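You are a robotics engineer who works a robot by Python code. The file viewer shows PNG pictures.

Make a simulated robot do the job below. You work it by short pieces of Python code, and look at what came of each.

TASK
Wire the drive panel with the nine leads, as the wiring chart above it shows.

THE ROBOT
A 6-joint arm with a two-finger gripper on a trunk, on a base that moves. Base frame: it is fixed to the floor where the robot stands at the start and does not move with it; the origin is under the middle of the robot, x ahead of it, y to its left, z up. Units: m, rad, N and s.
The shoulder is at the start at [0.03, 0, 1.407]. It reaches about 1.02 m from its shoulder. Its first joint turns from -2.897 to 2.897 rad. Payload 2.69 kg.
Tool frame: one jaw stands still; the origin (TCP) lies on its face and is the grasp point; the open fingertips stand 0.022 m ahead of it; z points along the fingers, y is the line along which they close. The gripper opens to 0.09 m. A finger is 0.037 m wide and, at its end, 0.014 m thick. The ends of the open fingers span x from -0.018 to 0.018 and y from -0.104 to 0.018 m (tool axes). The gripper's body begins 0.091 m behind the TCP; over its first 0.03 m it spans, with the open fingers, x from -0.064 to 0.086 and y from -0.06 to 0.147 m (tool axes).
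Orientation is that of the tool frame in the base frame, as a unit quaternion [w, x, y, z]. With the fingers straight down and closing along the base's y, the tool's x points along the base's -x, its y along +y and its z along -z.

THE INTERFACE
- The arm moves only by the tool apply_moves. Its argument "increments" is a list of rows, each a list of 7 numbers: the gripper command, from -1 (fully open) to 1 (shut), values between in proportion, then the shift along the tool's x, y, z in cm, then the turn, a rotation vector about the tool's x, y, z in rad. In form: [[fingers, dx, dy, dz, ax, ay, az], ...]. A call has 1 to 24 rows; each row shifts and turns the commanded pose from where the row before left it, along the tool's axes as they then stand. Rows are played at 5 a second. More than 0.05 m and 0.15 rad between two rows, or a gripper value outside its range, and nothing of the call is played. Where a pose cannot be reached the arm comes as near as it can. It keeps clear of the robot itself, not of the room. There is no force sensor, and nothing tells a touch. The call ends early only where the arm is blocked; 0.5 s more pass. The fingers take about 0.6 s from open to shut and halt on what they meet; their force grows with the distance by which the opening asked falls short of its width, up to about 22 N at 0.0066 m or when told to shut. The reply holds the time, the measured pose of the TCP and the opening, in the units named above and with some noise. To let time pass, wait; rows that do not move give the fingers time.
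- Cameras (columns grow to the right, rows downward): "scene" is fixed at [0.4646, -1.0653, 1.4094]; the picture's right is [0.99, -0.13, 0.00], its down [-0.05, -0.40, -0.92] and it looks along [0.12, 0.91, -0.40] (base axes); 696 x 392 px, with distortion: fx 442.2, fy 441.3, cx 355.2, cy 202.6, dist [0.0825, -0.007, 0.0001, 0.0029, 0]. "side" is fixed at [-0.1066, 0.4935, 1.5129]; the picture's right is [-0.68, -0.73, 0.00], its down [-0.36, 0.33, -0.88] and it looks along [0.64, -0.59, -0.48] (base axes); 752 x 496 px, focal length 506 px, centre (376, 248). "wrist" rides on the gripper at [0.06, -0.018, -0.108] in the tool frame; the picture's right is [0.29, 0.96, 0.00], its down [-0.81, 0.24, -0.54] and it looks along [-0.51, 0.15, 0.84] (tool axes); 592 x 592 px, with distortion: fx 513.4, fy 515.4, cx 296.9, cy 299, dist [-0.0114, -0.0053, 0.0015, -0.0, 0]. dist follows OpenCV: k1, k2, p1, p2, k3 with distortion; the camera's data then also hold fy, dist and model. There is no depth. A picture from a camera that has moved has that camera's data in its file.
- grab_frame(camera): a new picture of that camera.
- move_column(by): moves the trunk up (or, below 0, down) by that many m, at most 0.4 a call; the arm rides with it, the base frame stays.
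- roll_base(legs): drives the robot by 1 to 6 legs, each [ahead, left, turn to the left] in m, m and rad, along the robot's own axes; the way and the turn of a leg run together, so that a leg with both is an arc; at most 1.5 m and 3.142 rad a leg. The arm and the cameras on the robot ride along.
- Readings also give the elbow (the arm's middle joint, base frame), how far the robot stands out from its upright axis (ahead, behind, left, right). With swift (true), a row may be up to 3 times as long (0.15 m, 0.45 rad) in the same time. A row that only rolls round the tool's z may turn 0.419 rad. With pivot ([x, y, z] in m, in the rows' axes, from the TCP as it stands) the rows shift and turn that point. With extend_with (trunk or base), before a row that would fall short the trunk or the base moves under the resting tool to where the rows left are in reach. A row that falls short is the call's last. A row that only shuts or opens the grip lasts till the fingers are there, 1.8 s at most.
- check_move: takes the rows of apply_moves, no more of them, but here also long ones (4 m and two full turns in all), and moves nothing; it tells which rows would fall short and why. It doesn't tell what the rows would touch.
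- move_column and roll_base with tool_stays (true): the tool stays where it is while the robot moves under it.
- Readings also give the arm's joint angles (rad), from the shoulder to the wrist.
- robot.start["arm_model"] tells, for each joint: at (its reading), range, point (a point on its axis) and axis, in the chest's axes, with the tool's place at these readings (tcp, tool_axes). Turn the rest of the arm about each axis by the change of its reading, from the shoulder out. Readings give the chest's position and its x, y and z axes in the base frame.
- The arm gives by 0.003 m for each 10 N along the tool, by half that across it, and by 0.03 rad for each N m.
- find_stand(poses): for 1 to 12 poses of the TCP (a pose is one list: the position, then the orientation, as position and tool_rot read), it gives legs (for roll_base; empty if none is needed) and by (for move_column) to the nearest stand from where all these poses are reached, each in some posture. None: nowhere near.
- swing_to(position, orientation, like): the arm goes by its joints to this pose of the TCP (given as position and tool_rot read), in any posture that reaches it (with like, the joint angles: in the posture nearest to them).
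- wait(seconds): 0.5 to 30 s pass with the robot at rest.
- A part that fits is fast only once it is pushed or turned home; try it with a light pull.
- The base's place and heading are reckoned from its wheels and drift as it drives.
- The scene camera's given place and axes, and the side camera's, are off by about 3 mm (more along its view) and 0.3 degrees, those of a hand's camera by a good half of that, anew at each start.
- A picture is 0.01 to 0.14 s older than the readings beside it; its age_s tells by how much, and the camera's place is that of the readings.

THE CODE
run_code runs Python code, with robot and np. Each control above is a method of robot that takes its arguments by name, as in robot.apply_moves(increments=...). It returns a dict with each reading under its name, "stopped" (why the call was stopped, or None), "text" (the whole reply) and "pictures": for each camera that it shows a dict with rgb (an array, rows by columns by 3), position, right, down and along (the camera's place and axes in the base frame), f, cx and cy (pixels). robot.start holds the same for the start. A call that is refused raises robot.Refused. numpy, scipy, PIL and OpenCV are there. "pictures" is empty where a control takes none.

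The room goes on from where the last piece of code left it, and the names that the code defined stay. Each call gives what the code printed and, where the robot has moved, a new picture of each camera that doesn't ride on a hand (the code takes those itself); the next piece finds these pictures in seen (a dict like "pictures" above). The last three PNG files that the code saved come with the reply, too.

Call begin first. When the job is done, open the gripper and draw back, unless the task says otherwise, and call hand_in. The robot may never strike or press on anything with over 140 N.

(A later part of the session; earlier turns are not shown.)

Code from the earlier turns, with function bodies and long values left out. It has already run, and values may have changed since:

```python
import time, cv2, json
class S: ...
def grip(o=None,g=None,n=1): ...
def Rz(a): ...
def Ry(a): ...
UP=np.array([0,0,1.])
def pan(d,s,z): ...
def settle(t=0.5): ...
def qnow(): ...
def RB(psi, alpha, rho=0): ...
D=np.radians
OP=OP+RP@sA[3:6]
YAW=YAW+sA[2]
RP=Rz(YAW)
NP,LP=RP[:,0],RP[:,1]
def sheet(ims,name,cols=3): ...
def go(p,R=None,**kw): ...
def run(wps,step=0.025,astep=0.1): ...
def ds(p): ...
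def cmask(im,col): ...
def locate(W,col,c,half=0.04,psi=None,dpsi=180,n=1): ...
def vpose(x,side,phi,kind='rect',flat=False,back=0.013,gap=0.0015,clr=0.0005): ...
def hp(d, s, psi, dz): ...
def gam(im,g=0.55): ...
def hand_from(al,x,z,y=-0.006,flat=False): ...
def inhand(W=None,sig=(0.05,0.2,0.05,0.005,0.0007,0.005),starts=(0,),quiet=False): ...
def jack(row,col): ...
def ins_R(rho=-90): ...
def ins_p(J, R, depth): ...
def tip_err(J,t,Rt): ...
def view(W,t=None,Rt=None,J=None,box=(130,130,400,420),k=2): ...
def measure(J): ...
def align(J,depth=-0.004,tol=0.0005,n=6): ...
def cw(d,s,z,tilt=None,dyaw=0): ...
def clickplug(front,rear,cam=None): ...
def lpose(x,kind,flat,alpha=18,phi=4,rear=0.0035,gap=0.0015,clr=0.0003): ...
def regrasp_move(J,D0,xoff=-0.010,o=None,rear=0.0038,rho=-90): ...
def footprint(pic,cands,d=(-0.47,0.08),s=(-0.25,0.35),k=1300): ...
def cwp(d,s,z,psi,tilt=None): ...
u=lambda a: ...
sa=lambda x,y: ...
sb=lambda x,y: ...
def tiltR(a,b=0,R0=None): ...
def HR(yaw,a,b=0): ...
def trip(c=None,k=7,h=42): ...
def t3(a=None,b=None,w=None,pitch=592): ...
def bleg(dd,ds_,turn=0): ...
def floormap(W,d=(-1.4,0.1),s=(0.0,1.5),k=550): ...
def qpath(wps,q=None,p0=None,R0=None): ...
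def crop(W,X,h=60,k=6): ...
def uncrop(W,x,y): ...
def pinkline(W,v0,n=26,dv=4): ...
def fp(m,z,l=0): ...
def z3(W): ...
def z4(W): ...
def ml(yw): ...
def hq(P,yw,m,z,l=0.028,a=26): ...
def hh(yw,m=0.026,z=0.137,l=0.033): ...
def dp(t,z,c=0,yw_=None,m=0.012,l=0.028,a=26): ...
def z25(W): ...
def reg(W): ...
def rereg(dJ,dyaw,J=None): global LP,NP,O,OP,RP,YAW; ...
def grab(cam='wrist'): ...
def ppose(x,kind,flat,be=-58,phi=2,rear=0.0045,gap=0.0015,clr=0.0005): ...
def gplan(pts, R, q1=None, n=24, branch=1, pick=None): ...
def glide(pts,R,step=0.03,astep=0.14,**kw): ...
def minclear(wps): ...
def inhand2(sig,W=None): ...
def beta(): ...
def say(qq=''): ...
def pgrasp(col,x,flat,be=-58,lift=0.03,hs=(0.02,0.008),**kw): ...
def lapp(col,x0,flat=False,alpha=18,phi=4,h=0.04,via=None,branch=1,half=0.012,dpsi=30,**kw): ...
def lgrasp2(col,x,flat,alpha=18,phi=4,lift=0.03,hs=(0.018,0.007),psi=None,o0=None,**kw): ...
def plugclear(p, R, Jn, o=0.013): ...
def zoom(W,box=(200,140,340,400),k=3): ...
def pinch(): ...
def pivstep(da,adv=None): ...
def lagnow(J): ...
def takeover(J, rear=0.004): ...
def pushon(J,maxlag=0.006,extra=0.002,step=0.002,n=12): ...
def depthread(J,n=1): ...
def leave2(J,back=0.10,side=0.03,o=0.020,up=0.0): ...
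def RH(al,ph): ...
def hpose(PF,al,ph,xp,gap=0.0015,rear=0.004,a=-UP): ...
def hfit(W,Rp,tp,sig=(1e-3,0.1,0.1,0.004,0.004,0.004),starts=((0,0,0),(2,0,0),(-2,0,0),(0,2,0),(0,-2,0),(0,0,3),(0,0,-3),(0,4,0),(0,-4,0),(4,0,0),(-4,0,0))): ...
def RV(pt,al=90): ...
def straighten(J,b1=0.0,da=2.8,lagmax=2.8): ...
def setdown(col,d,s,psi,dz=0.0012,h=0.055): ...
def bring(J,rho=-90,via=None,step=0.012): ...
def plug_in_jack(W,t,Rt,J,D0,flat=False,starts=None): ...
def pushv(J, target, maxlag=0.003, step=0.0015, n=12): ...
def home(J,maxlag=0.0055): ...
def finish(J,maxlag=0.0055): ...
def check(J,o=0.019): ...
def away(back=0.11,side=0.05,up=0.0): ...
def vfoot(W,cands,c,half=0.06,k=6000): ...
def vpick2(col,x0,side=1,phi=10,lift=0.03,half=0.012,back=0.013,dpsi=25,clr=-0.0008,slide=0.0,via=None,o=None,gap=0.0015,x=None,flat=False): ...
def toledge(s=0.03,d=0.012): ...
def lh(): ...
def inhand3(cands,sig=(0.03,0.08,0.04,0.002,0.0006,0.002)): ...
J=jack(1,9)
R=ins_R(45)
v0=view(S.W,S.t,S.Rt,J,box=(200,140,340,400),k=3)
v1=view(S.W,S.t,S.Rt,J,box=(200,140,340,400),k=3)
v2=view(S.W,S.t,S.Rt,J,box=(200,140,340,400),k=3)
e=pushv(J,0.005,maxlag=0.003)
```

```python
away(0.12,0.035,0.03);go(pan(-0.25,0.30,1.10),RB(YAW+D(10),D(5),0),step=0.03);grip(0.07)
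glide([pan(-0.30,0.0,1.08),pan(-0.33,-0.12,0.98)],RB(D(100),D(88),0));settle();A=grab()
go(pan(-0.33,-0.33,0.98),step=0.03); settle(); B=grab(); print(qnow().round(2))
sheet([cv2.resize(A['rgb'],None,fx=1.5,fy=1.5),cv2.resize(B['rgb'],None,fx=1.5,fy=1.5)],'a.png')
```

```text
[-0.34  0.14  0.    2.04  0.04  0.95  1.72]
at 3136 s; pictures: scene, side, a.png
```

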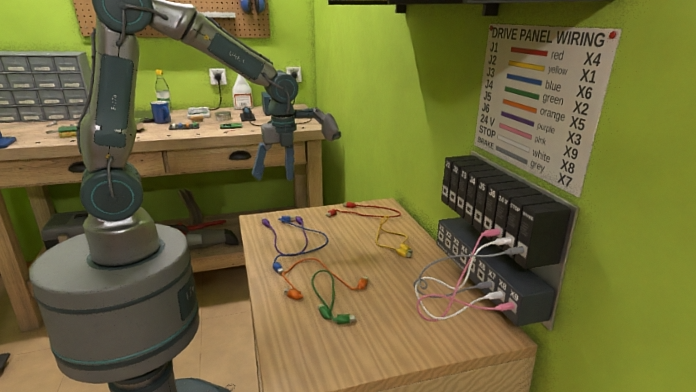

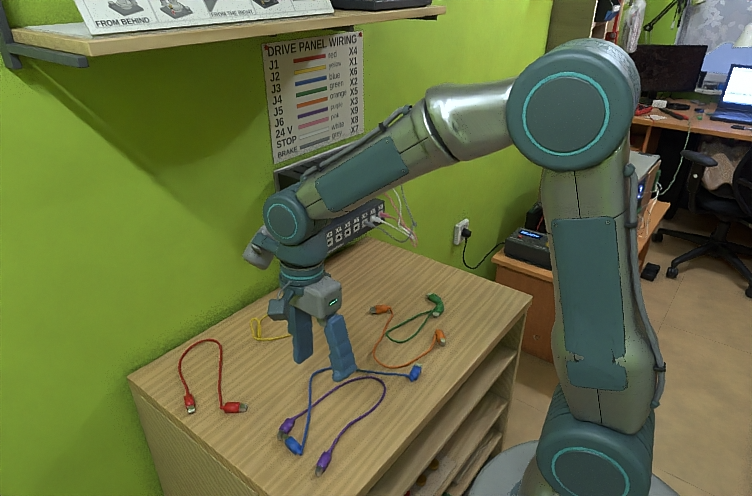

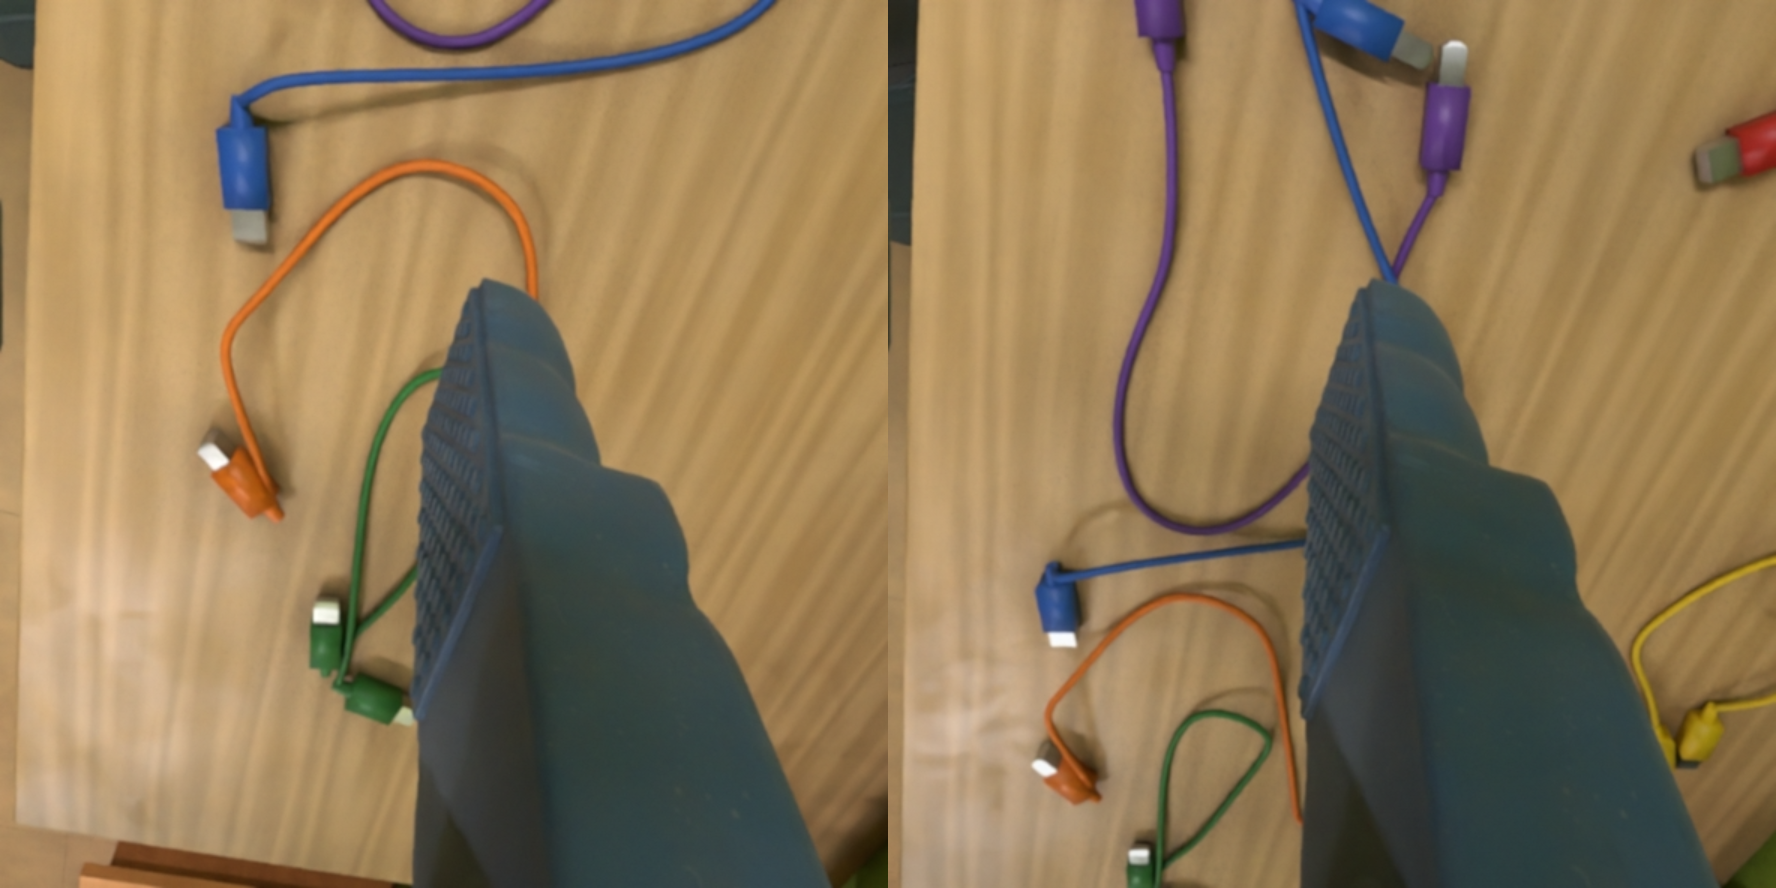

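```python
x1=clickplug((248/1.5,208/1.5),(242/1.5,130/1.5),A);x2=clickplug(((1397-888)/1.5,40/1.5),((1325-888)/1.5,8/1.5),B)
xb1,f1,i1=locate(A,'blue',x1[:2]-0.013*u(x1[2]),0.008,x1[2],20)[0]
go(pan(-0.32,-0.38,0.93),step=0.03);settle();C=grab()
xb2,f2,i2=locate(C,'blue',x2[:2]-0.013*u(x2[2]),0.008,x2[2],20)[0];sheet([i1,i2,C['rgb']],'a.png')
```

```text
[-0.389 -0.096] -66.0
[-0.315 -0.382] 5.0
blue score 1.05 ds [-0.3894 -0.0972] psi -65.3 flat [(68, 0.69), (82, 0.8)]
blue score 1.03 ds [-0.3156 -0.3814] psi 2.5 up [(106, 0.85), (75, 0.59)]
at 3137 s; pictures: scene, side, a.png
```

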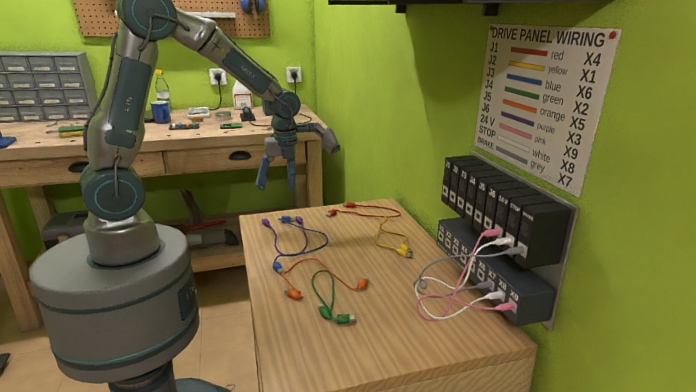

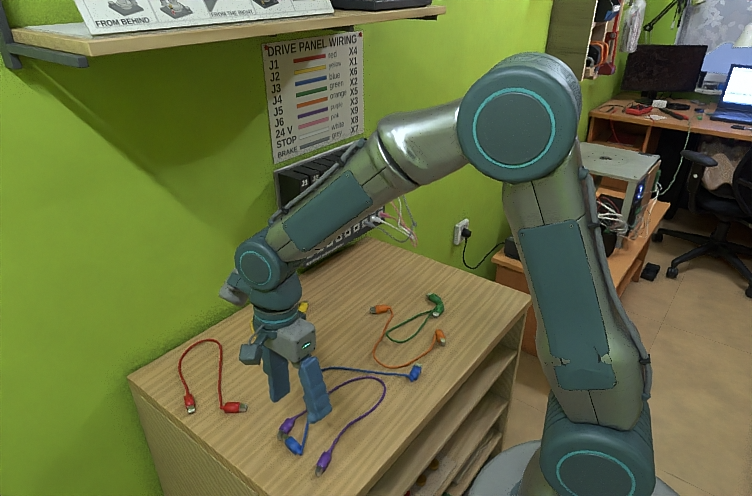

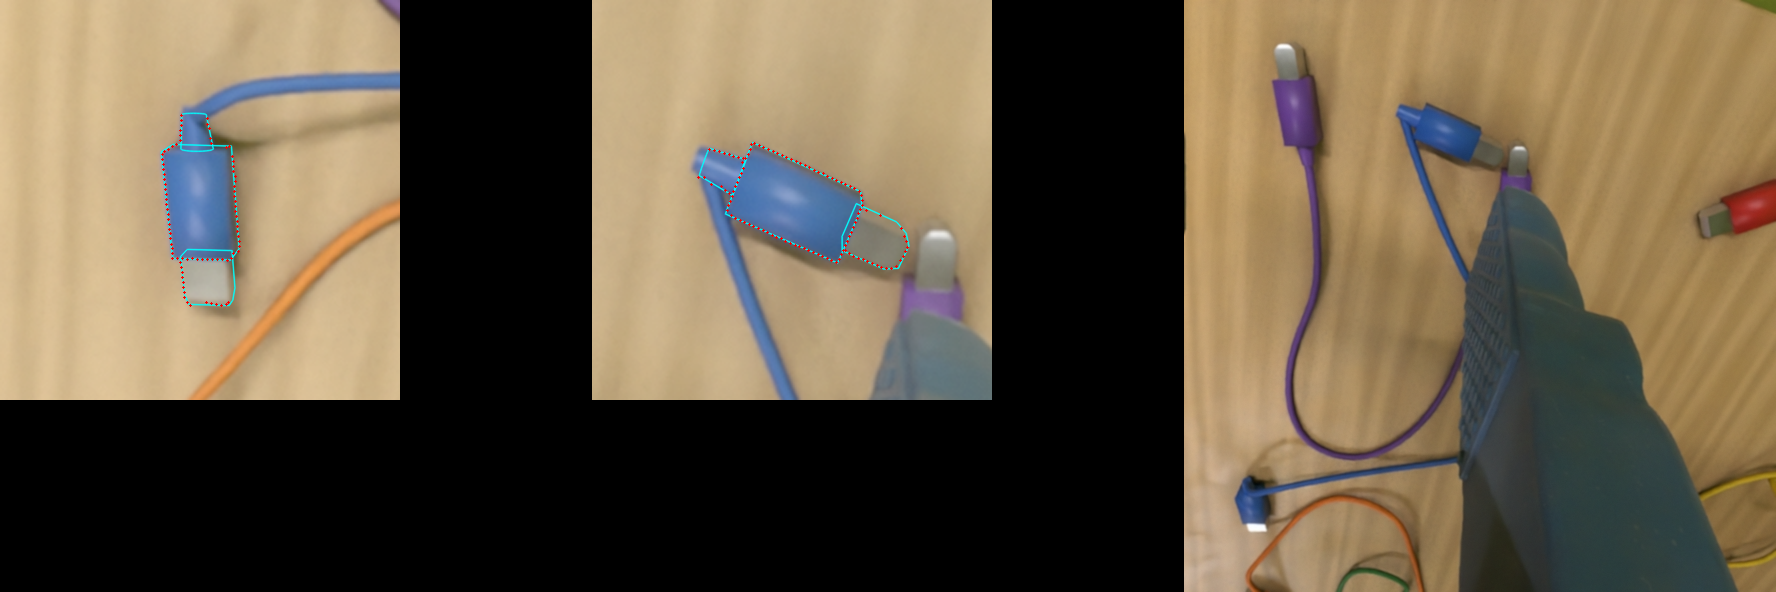

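```python
go(pan(-0.29,-0.36,0.93),step=0.03);settle();C=grab()
sheet([vfoot(C,[(*vpose(xb2,sd_,13,'rect',back=0.003),0.019)],ds(xb2),0.05) for sd_ in(-1,1)],'a.png')
```

```text
at 3138 s; pictures: scene, side, a.png
```

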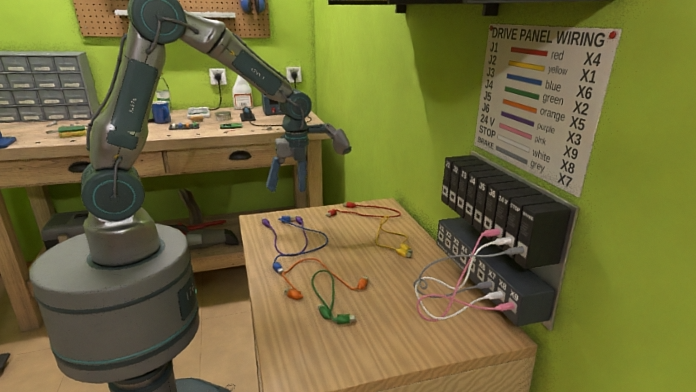

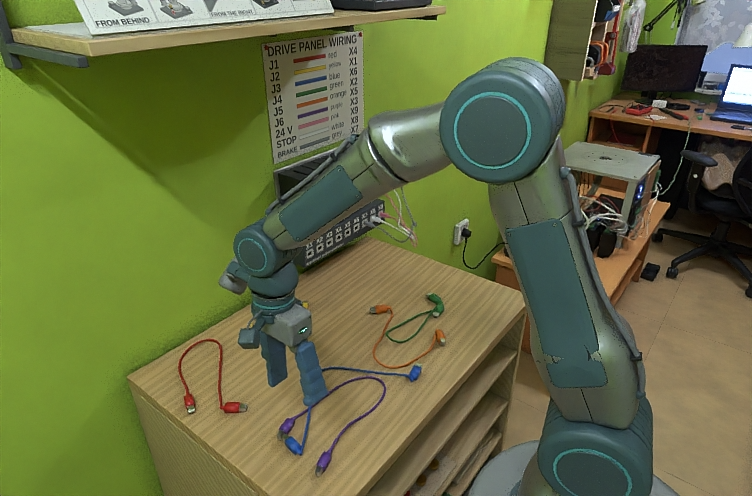

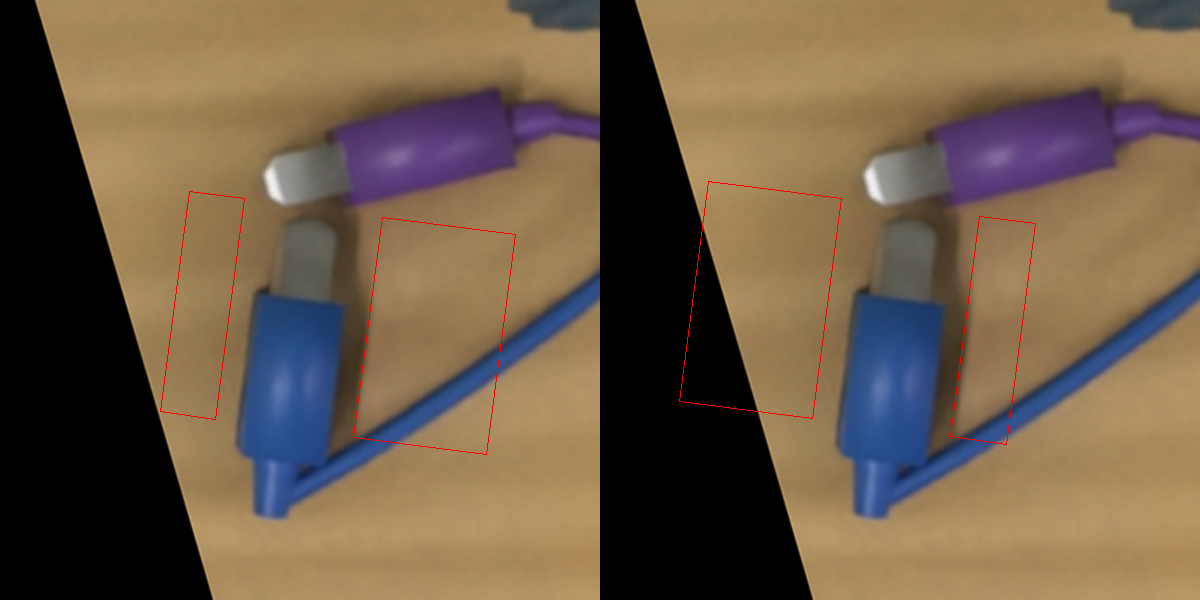

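```python
vpick2('blue',xb2,side=-1,phi=8,back=0.004,clr=0.002,half=0.006,dpsi=12)
wps=[cw(-0.31,-0.33,0.98,0,0),cw(-0.33,-0.22,1.13,0,10),cw(-0.34,-0.15,1.25,15,20),cw(-0.32,-0.16,1.32,30,25)];qpath(wps);print(minclear(wps))
```

```text
blue score 1.01 ds [-0.315  -0.3817] psi 2.7 up [(98, 0.68), (47, 0.31)]
descend [ 2. -0. -1.]
opening 0.0116 0.0116 q [-0.41  0.38  0.    2.13  0.22  0.59  0.18]
True [-0.31 -0.33  0.98] [-0.27  0.16  0.    2.03  0.17  0.91  0.25] elbow [-0.64 -0.27  1.4 ] wrist [-0.32 -0.3   1.22]
True [-0.33 -0.22  1.13] [-0.01 -0.    0.    1.8   0.15  1.32  0.14] elbow [-0.71 -0.25  1.41] wrist [-0.34 -0.19  1.37]
True [-0.34 -0.15  1.25] [ 0.18 -0.13  0.    1.64  0.17  1.37 -0.05] elbow [-0.76 -0.26  1.42] wrist [-0.41 -0.13  1.48]
True [-0.32 -0.16  1.32] [ 0.16 -0.19  0.    1.57  0.21  1.26 -0.17] elbow [-0.78 -0.27  1.41] wrist [-0.44 -0.15  1.52]
(np.float64(0.083), 'shelf')
at 3155 s; pictures: scene, side, a.png
```

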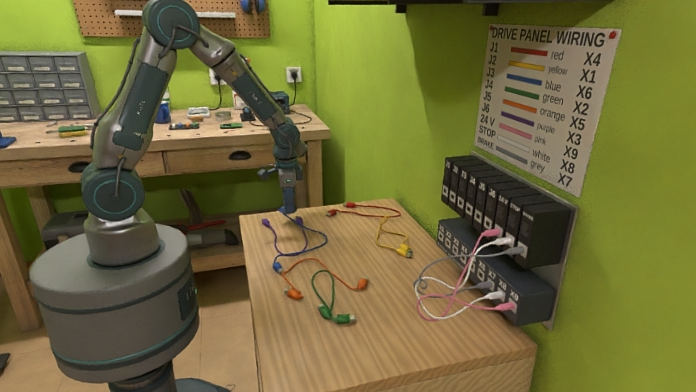

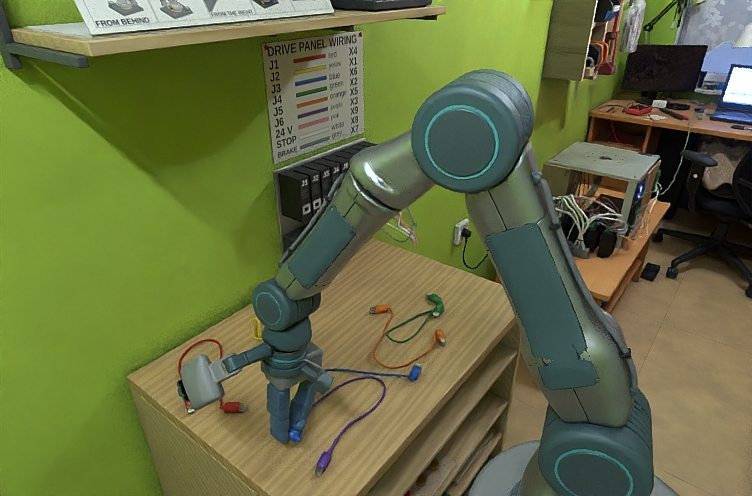

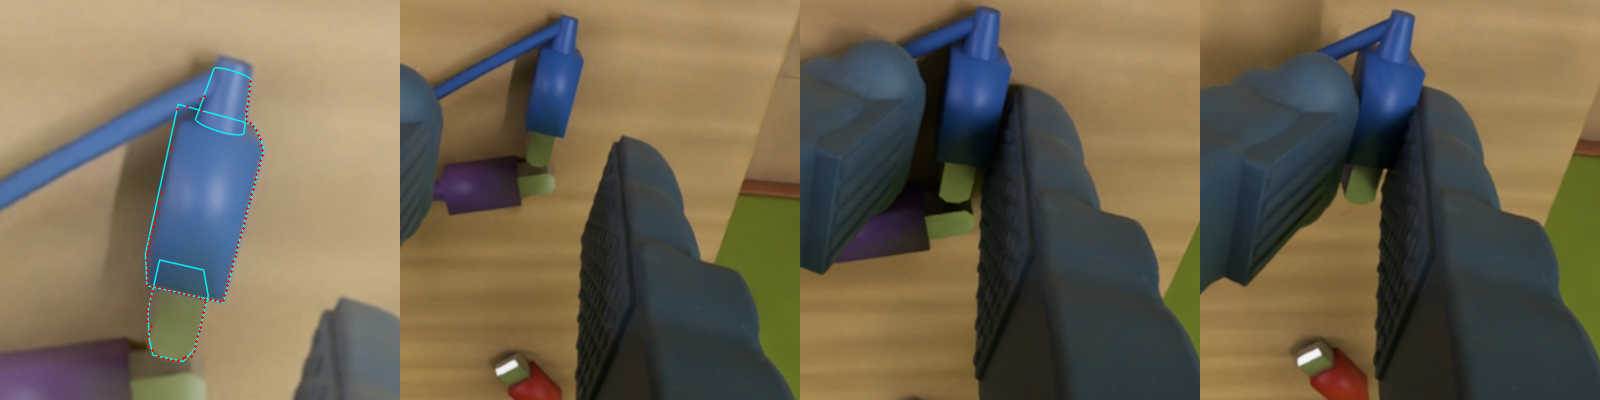

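```python
run(wps+[cw(-0.27,-0.24,1.32,35,25)],step=0.013,astep=0.08);robot.wait(seconds=3);settle();print(S.last['opening'])
def blob(pic,col,box):
    m=cmask(pic,col) if 'cmask' in globals() else None;return m
```

```text
0.0116
at 3172 s; pictures: scene, side
```

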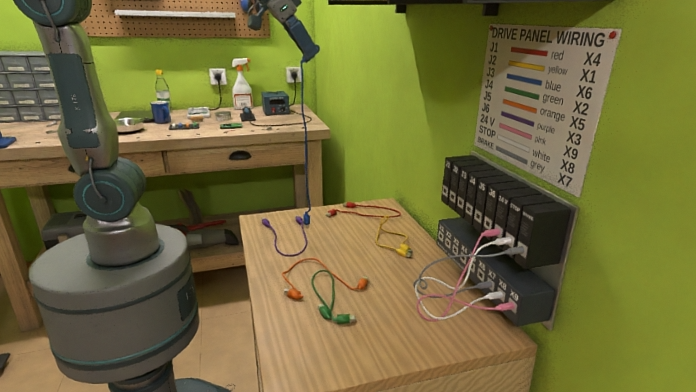

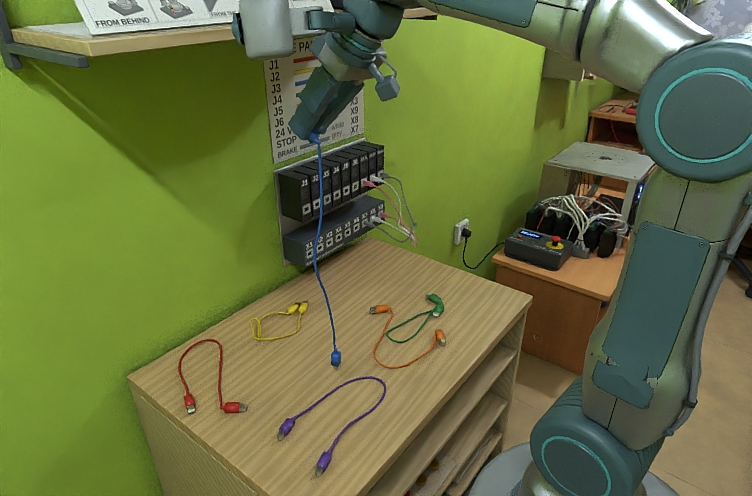

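```python
wps=[cw(-0.215,-0.285,1.31,42,25),cw(-0.21,-0.275,1.26,40,25),cw(-0.19,-0.24,1.19,30,25),cw(-0.15,-0.14,1.08,15,25),cwp(-0.11,-0.02,0.95,20,3),hp(-0.085,0.055,18,0.05)]
qpath(wps);print(minclear(wps));run(wps,step=0.011,astep=0.07);settle();print(S.last['opening'])
x,fl=setdown('blue',-0.08,0.06,18,dz=-0.0008)
fpim=footprint(grab('scene'),[lpose(x,'rect',fl,18,4)],d=(-0.42,0.02),s=(-0.3,0.32))
sheet([fpim,S.W['rgb'],S.im],'a.png',cols=2)
```

```text
True [-0.215 -0.285  1.31 ] [-0.13 -0.07  0.    1.56  0.26  0.95 -0.23] elbow [-0.74 -0.26  1.41] wrist [-0.37 -0.24  1.48]
True [-0.21  -0.275  1.26 ] [-0.12 -0.06  0.    1.67  0.27  0.87 -0.25] elbow [-0.73 -0.26  1.41] wrist [-0.36 -0.23  1.44]
True [-0.19 -0.24  1.19] [-0.07  0.07  0.    1.65  0.23  0.93 -0.21] elbow [-0.68 -0.25  1.41] wrist [-0.31 -0.21  1.39]
True [-0.15 -0.14  1.08] [ 0.08  0.36  0.    1.49  0.18  1.05 -0.15] elbow [-0.58 -0.21  1.37] wrist [-0.22 -0.12  1.31]
True [-0.11 -0.02  0.95] [ 0.22  0.8   0.    1.08  0.13  1.29 -0.61] elbow [-0.46 -0.13  1.26] wrist [-0.12  0.01  1.19]
True [-0.09   0.051  0.874] [ 0.3   1.06  0.    0.77  0.12  1.39 -0.64] elbow [-0.42 -0.09  1.17] wrist [-0.09  0.08  1.11]
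(np.float64(0.031), 'shelf')
0.0116
blue score 1.03 ds [-0.0795  0.063 ] psi 16.2 up [(123, 0.84), (54, 0.36)]
at 3194 s; pictures: scene, side, a.png
```

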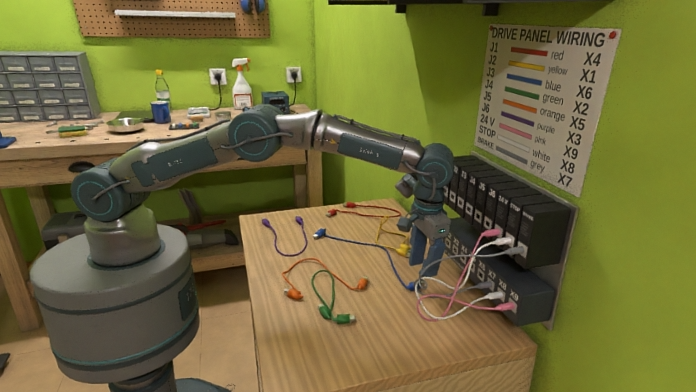

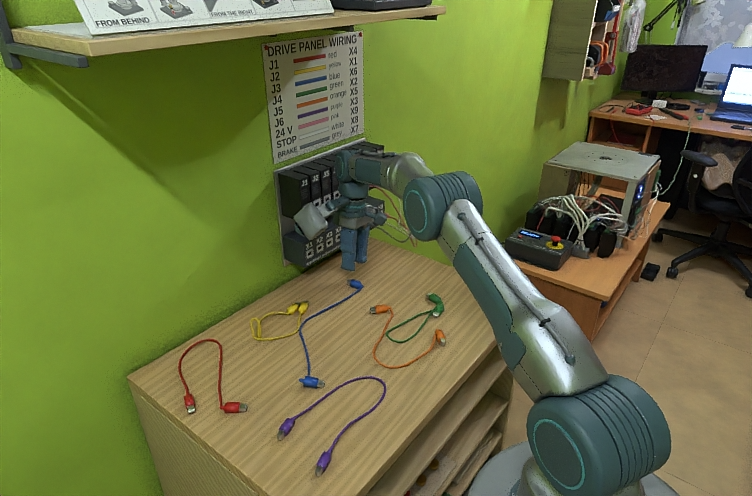

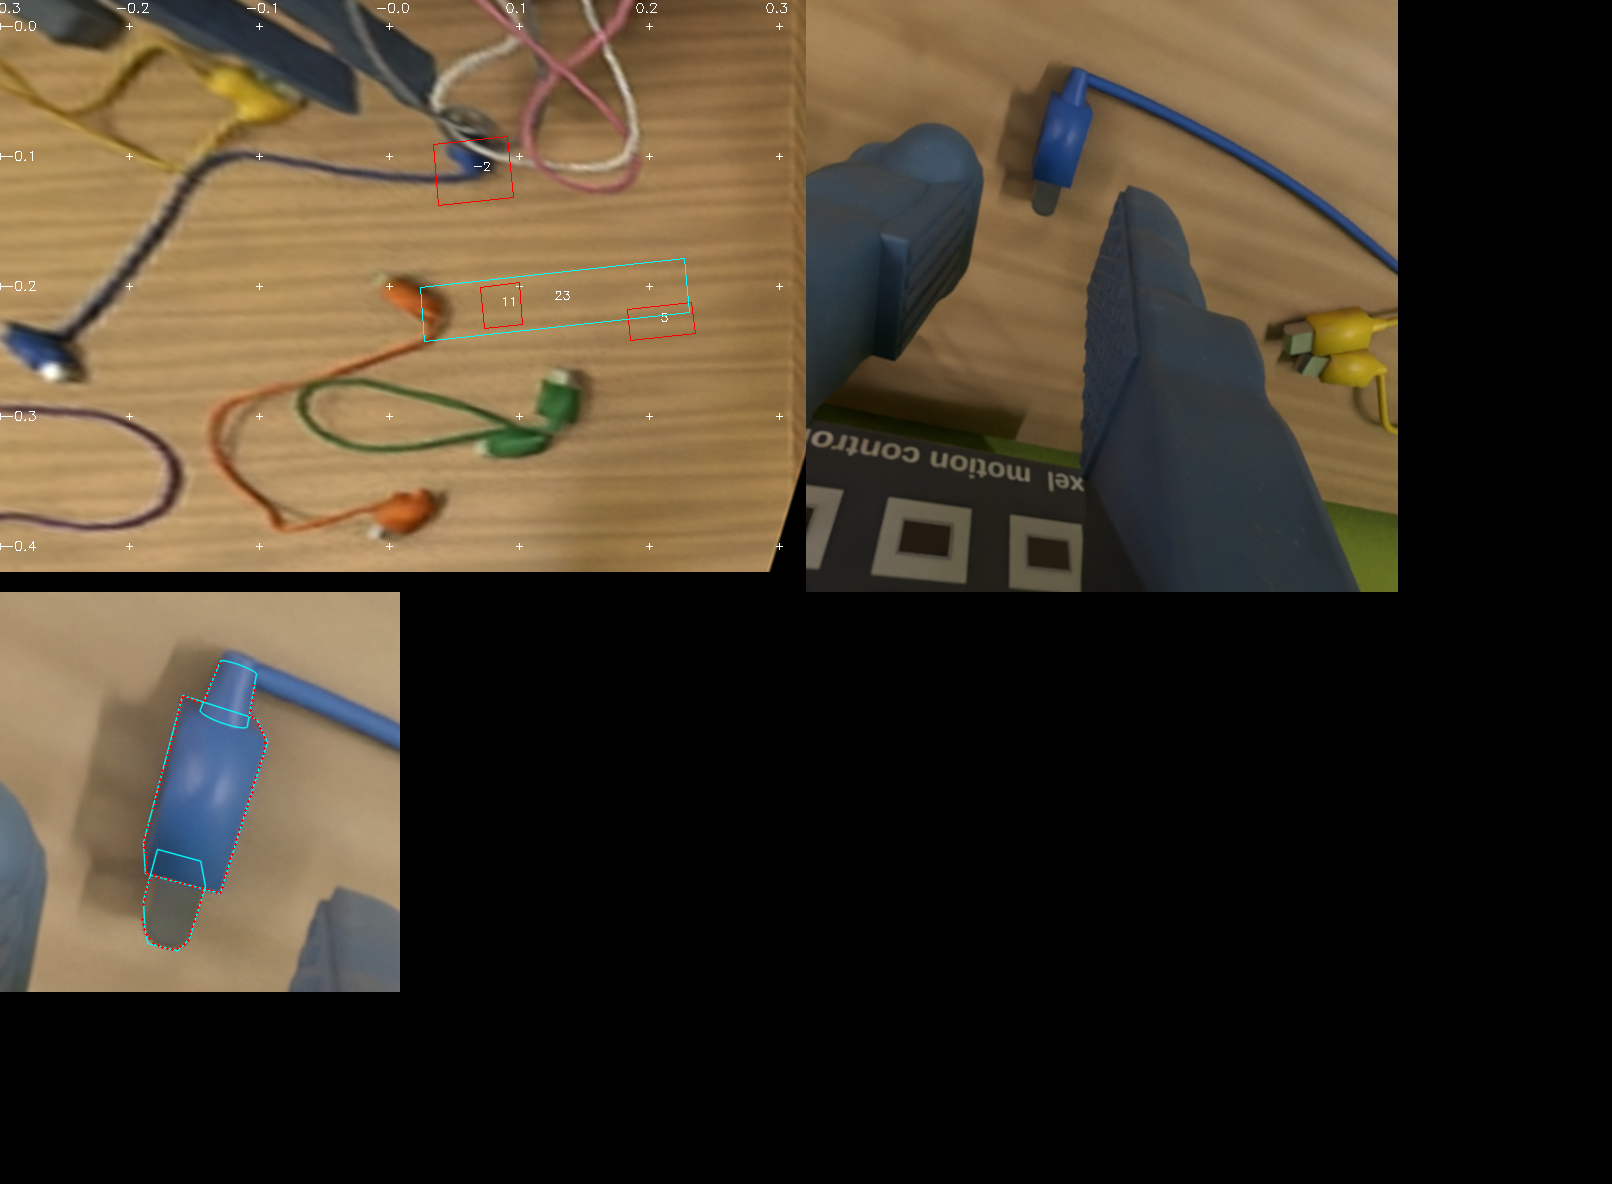

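```python
x,fl=lapp('blue',x,fl,alpha=17,phi=4,via=[pan(-0.22,0.0,1.0)])
lgrasp2('blue',x,fl,17,4,lift=0.03,hs=(0.018,0.007),rear=0.004)
```

```text
blue score 0.87 ds [-0.0789  0.0617] psi 16.2 up [(102, 0.82), (46, 0.37)]
clearances [ 9. 21.  3.  5.]
 h 0.018 (116, 0.8) moved 1.8 psi 16.3
 h 0.007 (125, 0.84) moved 0.8 psi 16.2
 refit (125, 0.84) need [-0.1 -0.8 -7.1] psi 16.2
 refit (94, 0.72) need [-0.3 -0.4  0.2] psi 16.6
expected [-9.4 -6.1 24.6] alpha 17.0
opening 0.0119 0.0119 q [0.51 0.87 0.   1.8  2.19 0.96 0.32]
in hand (55, 0.89) [-10.5  -6.4  24.8] alpha 16.7 side -0.9 roll 2.5 open 0.0119
maxdepth 7.5
at 3214 s; pictures: scene, side, a.png
```

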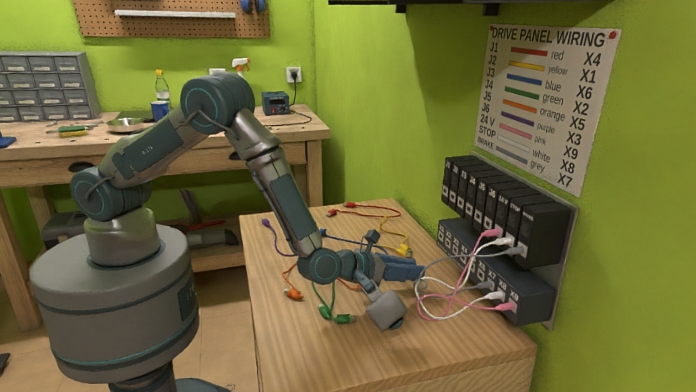

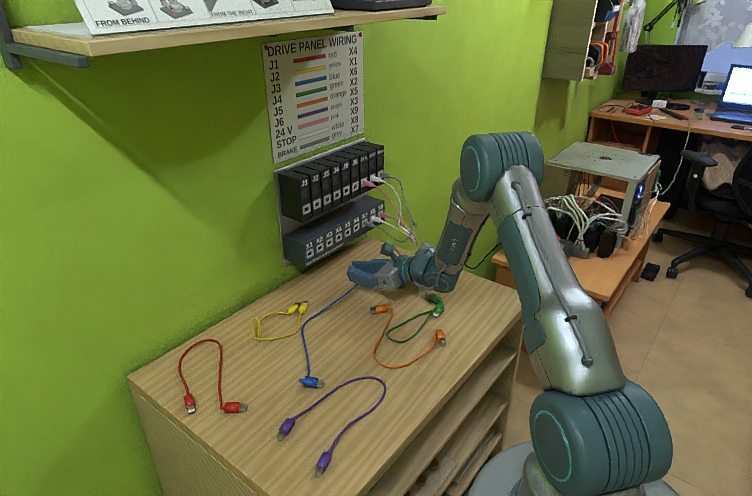

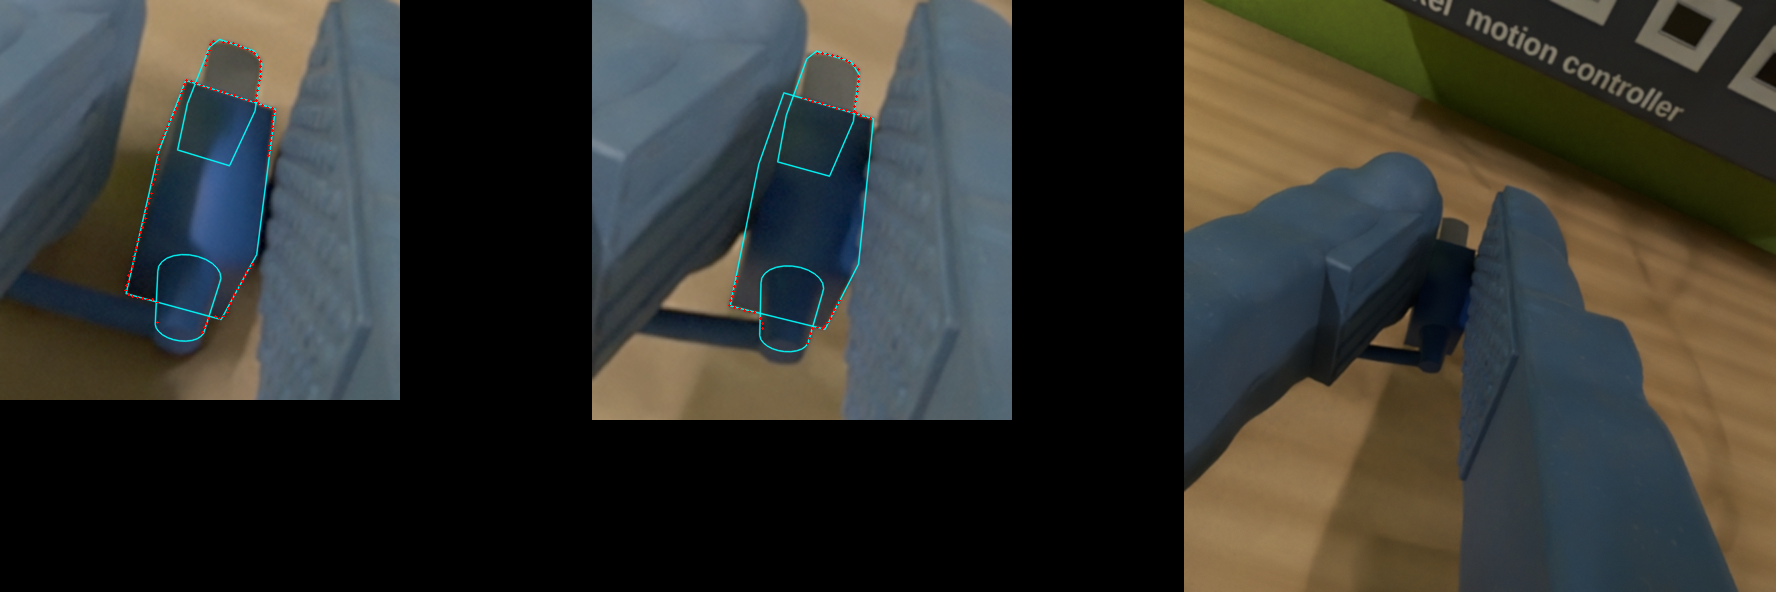

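```python
def square():
    S.Rh=hand_from(beta(),0,0,flat=S.flat)[0];S.Rh=S.Rh@Rz(D(-0.7)) if not S.flat else S.Rh@Ry(D(-0.7))
    return inhand(sig=(0.015,0.03 if not S.flat else 0.015,0.015 if not S.flat else 0.03,0.001,0.0005,0.001))
print(S.Rh.round(3));square();print(S.Rh.round(3))
J=jack(0,6)
bring(J,-90,via=lambda R:[(S.cp+[0,0,0.06],S.cR),(ins_p(J,R,-0.05)+LP*0.09+UP*0.02,ins_R(-90)@Ry(D(6))),(ins_p(J,R,-0.022)+LP*0.05,R)])
```

```text
[[ 0.287  0.037  0.957]
 [-0.016 -0.999  0.043]
 [ 0.958 -0.027 -0.286]]
in hand (52, 0.84) [-10.4  -6.3  24.6] alpha 16.3 side -0.5 roll 1.1 open 0.0119
[[ 0.281  0.016  0.96 ]
 [-0.008 -1.     0.019]
 [ 0.96  -0.013 -0.281]]
in hand (44, 0.67) [-10.3  -6.3  25.3] alpha 19.9 side -0.2 roll 1.0 open 0.012
maxdepth 6.3 q [ 0.46  0.97  0.    1.64  2.74  1.09 -1.4 ]
tip (in,left,up) mm [-16.46   1.9   -0.72] axis yaw 3.6 pitch 0.1 n 82 read [-16.9   1.2  -0.6]
at 3226 s; pictures: scene, side, a.png
```

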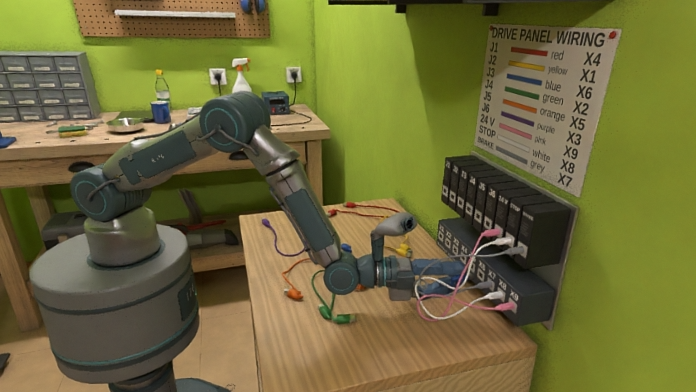

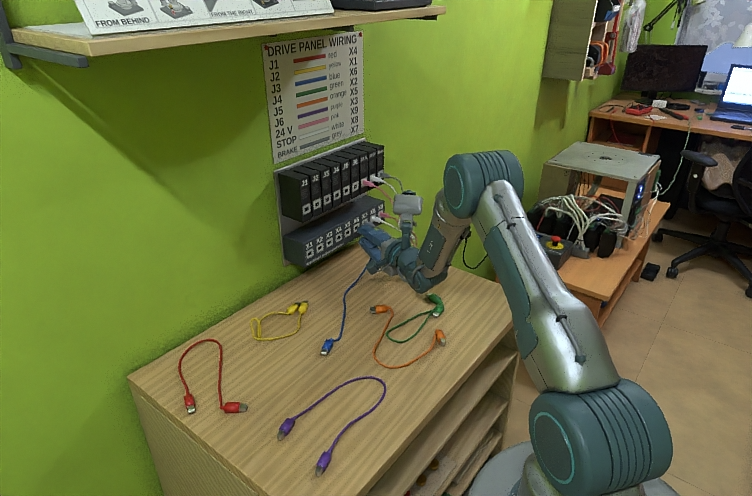

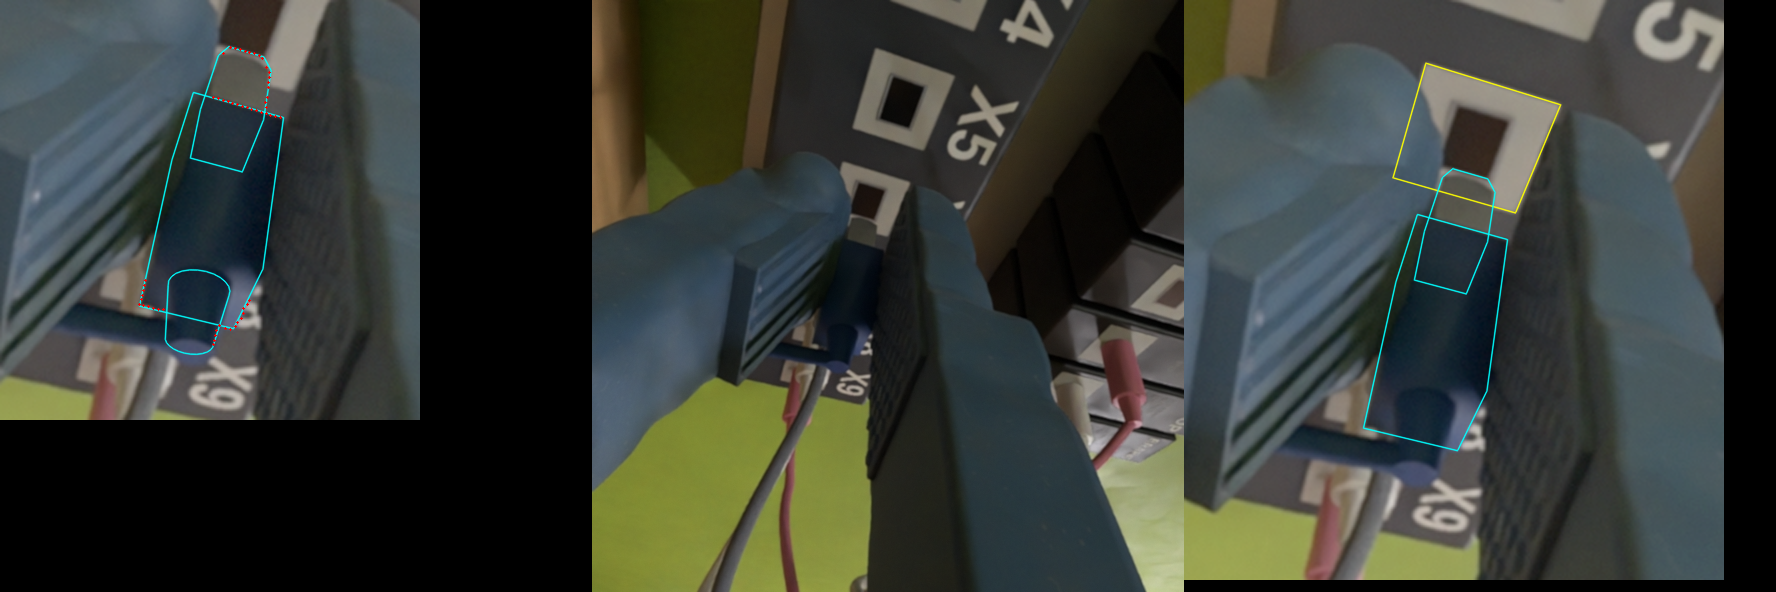

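```python
def jawgap():
    P=np.array([[x,0,0.022] for x in(-0.0185,0.0185)])@S.Rt.T+S.t;return -((P-OP)@NP).max()
def enter(J,maxlag=0.0025):
    e=tip_err(J,S.t,S.Rt);go(S.cp+NP*(-0.006-e[0])-RP@(e*[0,1,1]),step=0.005);e=align(J,-0.0025,tol=0.0005,n=5);ims=[zoom(S.W)];e=tip_err(J,S.t,S.Rt);tgt=min(e[0]+jawgap()-0.0009,0.0075)
    S.pen=0.012;e=pushv(J,tgt,maxlag=maxlag,n=14);ims+=[zoom(S.W),view(S.W,S.t,S.Rt,J,box=(200,140,340,400),k=3)];print('target %.1f jaw gap %.1f'%(tgt*1000,jawgap()*1000));sheet(ims,'a.png');return e
e=enter(J)
```

```text
tip (in,left,up) mm [-6.99 -0.59  0.88] axis yaw 3.6 pitch 0.1 n 85 read [-7.3 -1.2  1.4]
tip (in,left,up) mm [-3.35  0.57  0.06] axis yaw 3.6 pitch 0.1 n 76 read [-4.4 -0.   0.4]
tip (in,left,up) mm [-3.52 -0.24  0.21] axis yaw 3.5 pitch 0.1 n 73 read [-3.7 -1.5  0.4]
tip (in,left,up) mm [-3.51 -0.24  0.21] axis yaw 3.5 pitch 0.1 n 73 read [-3.7 -1.5  0.4]
-1.4(-0.7 0.4) lag -1.4 | 0.3(0.0 -0.5) lag -1.5 | 1.6(-1.0 0.1) lag -1.4 | 2.8(-0.3 -0.0) lag -1.1 | 3.9(-0.2 -0.1) lag -0.6 | 4.9(-0.2 -0.1) lag 0.0 | 6.7(-0.2 -0.1) lag -0.3 | 8.0(-0.3 -0.1) lag 0.1 open 0.0113
target 7.1 jaw gap 0.1
at 3239 s; pictures: scene, side, a.png
```

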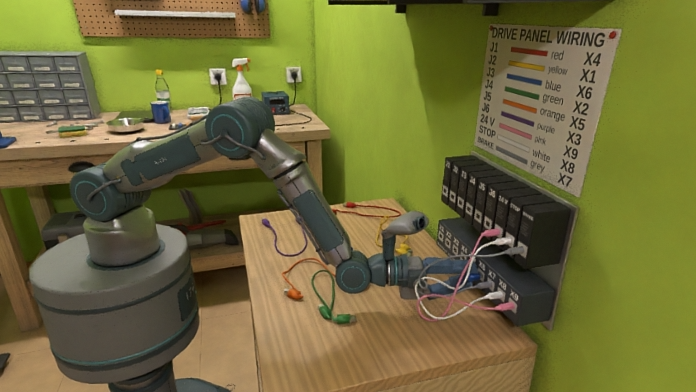

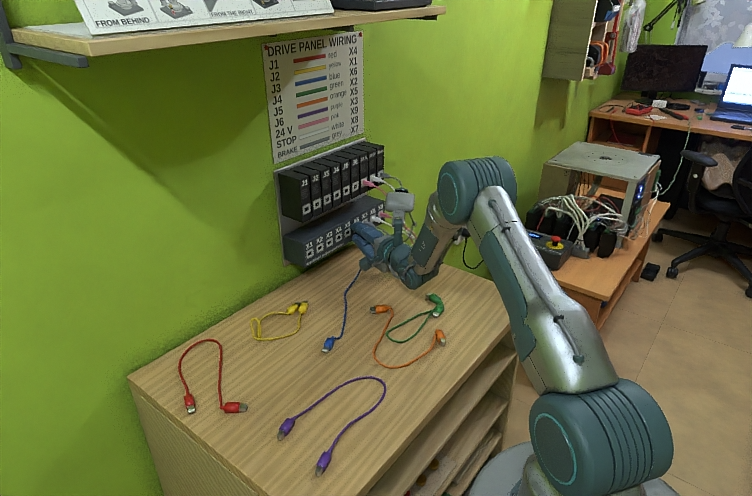

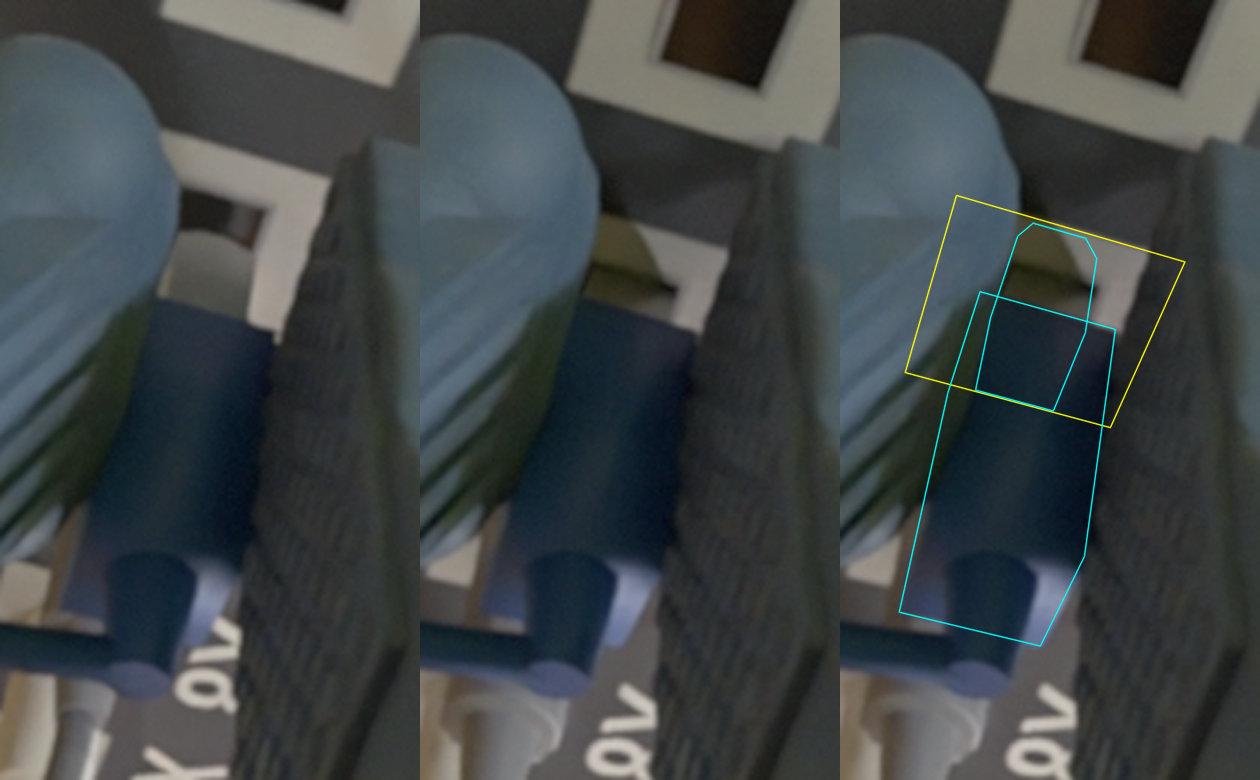

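```python
regrasp_move(J,e[0]-0.001,xoff=-0.011,rho=-90,o=0.0175)
dep,R_,t_,im=plug_in_jack(S.W,S.t,S.Rt,J,e[0]-0.001);im0=im
if 0.004<dep<0.011:
    finish(J);dep=check(J);sheet([gam(im0,0.7),gam(S.im,0.7),gam(S.W['rgb'],0.7)],'a.png')
else: sheet([gam(im,0.7),gam(S.W['rgb'],0.7)],'a.png')
```

```text
tip (in,left,up) mm [ 8.54 -1.44 -0.26] axis yaw -0.4 pitch -0.0 n 101 read [ 8.5 -1.8  0.2]
tip (in,left,up) mm [ 8.09 -0.1  -0.13] axis yaw -0.3 pitch -0.0 n 107 read [ 8.2 -0.4  0.4]
plug in jack (93, 0.8) depth 7.4 yaw 2.2 pitch 3.2 in tool [-11.7  -7.4  24.5] beta 2.5 side 3.2
opening 0.0122 pinch x -12.7 shift 1.7
tip (in,left,up) mm [ 7.27 -1.78  0.34] axis yaw -0.3 pitch -0.1 n 100 read [ 7.5 -2.9  1.5]
7.4(-1.6 0.3) lag -0.7 | 8.1(-1.6 0.3) lag 0.4 | 9.0(-1.6 0.3) lag 1.6 | 10.0(-1.6 0.3) lag 2.4 | 12.6(-1.6 0.3) lag 1.6 | 13.7(-1.6 0.2) lag 2.3 | 13.9(-1.5 0.1) lag 3.9 | 14.1(-1.4 0.0) lag 5.6 open 0.0117
jaw 1.8
plug in jack (29, 0.64) depth 13.7 yaw 2.5 pitch -0.7 in tool [-11.3  -6.2  25. ] beta 3.4 side -0.7
plug in jack (97, 0.78) depth 13.4 yaw 2.8 pitch 0.1 in tool [-12.7  -9.   25. ] beta 2.7 side 0.1
at 3258 s; pictures: scene, side, a.png
```

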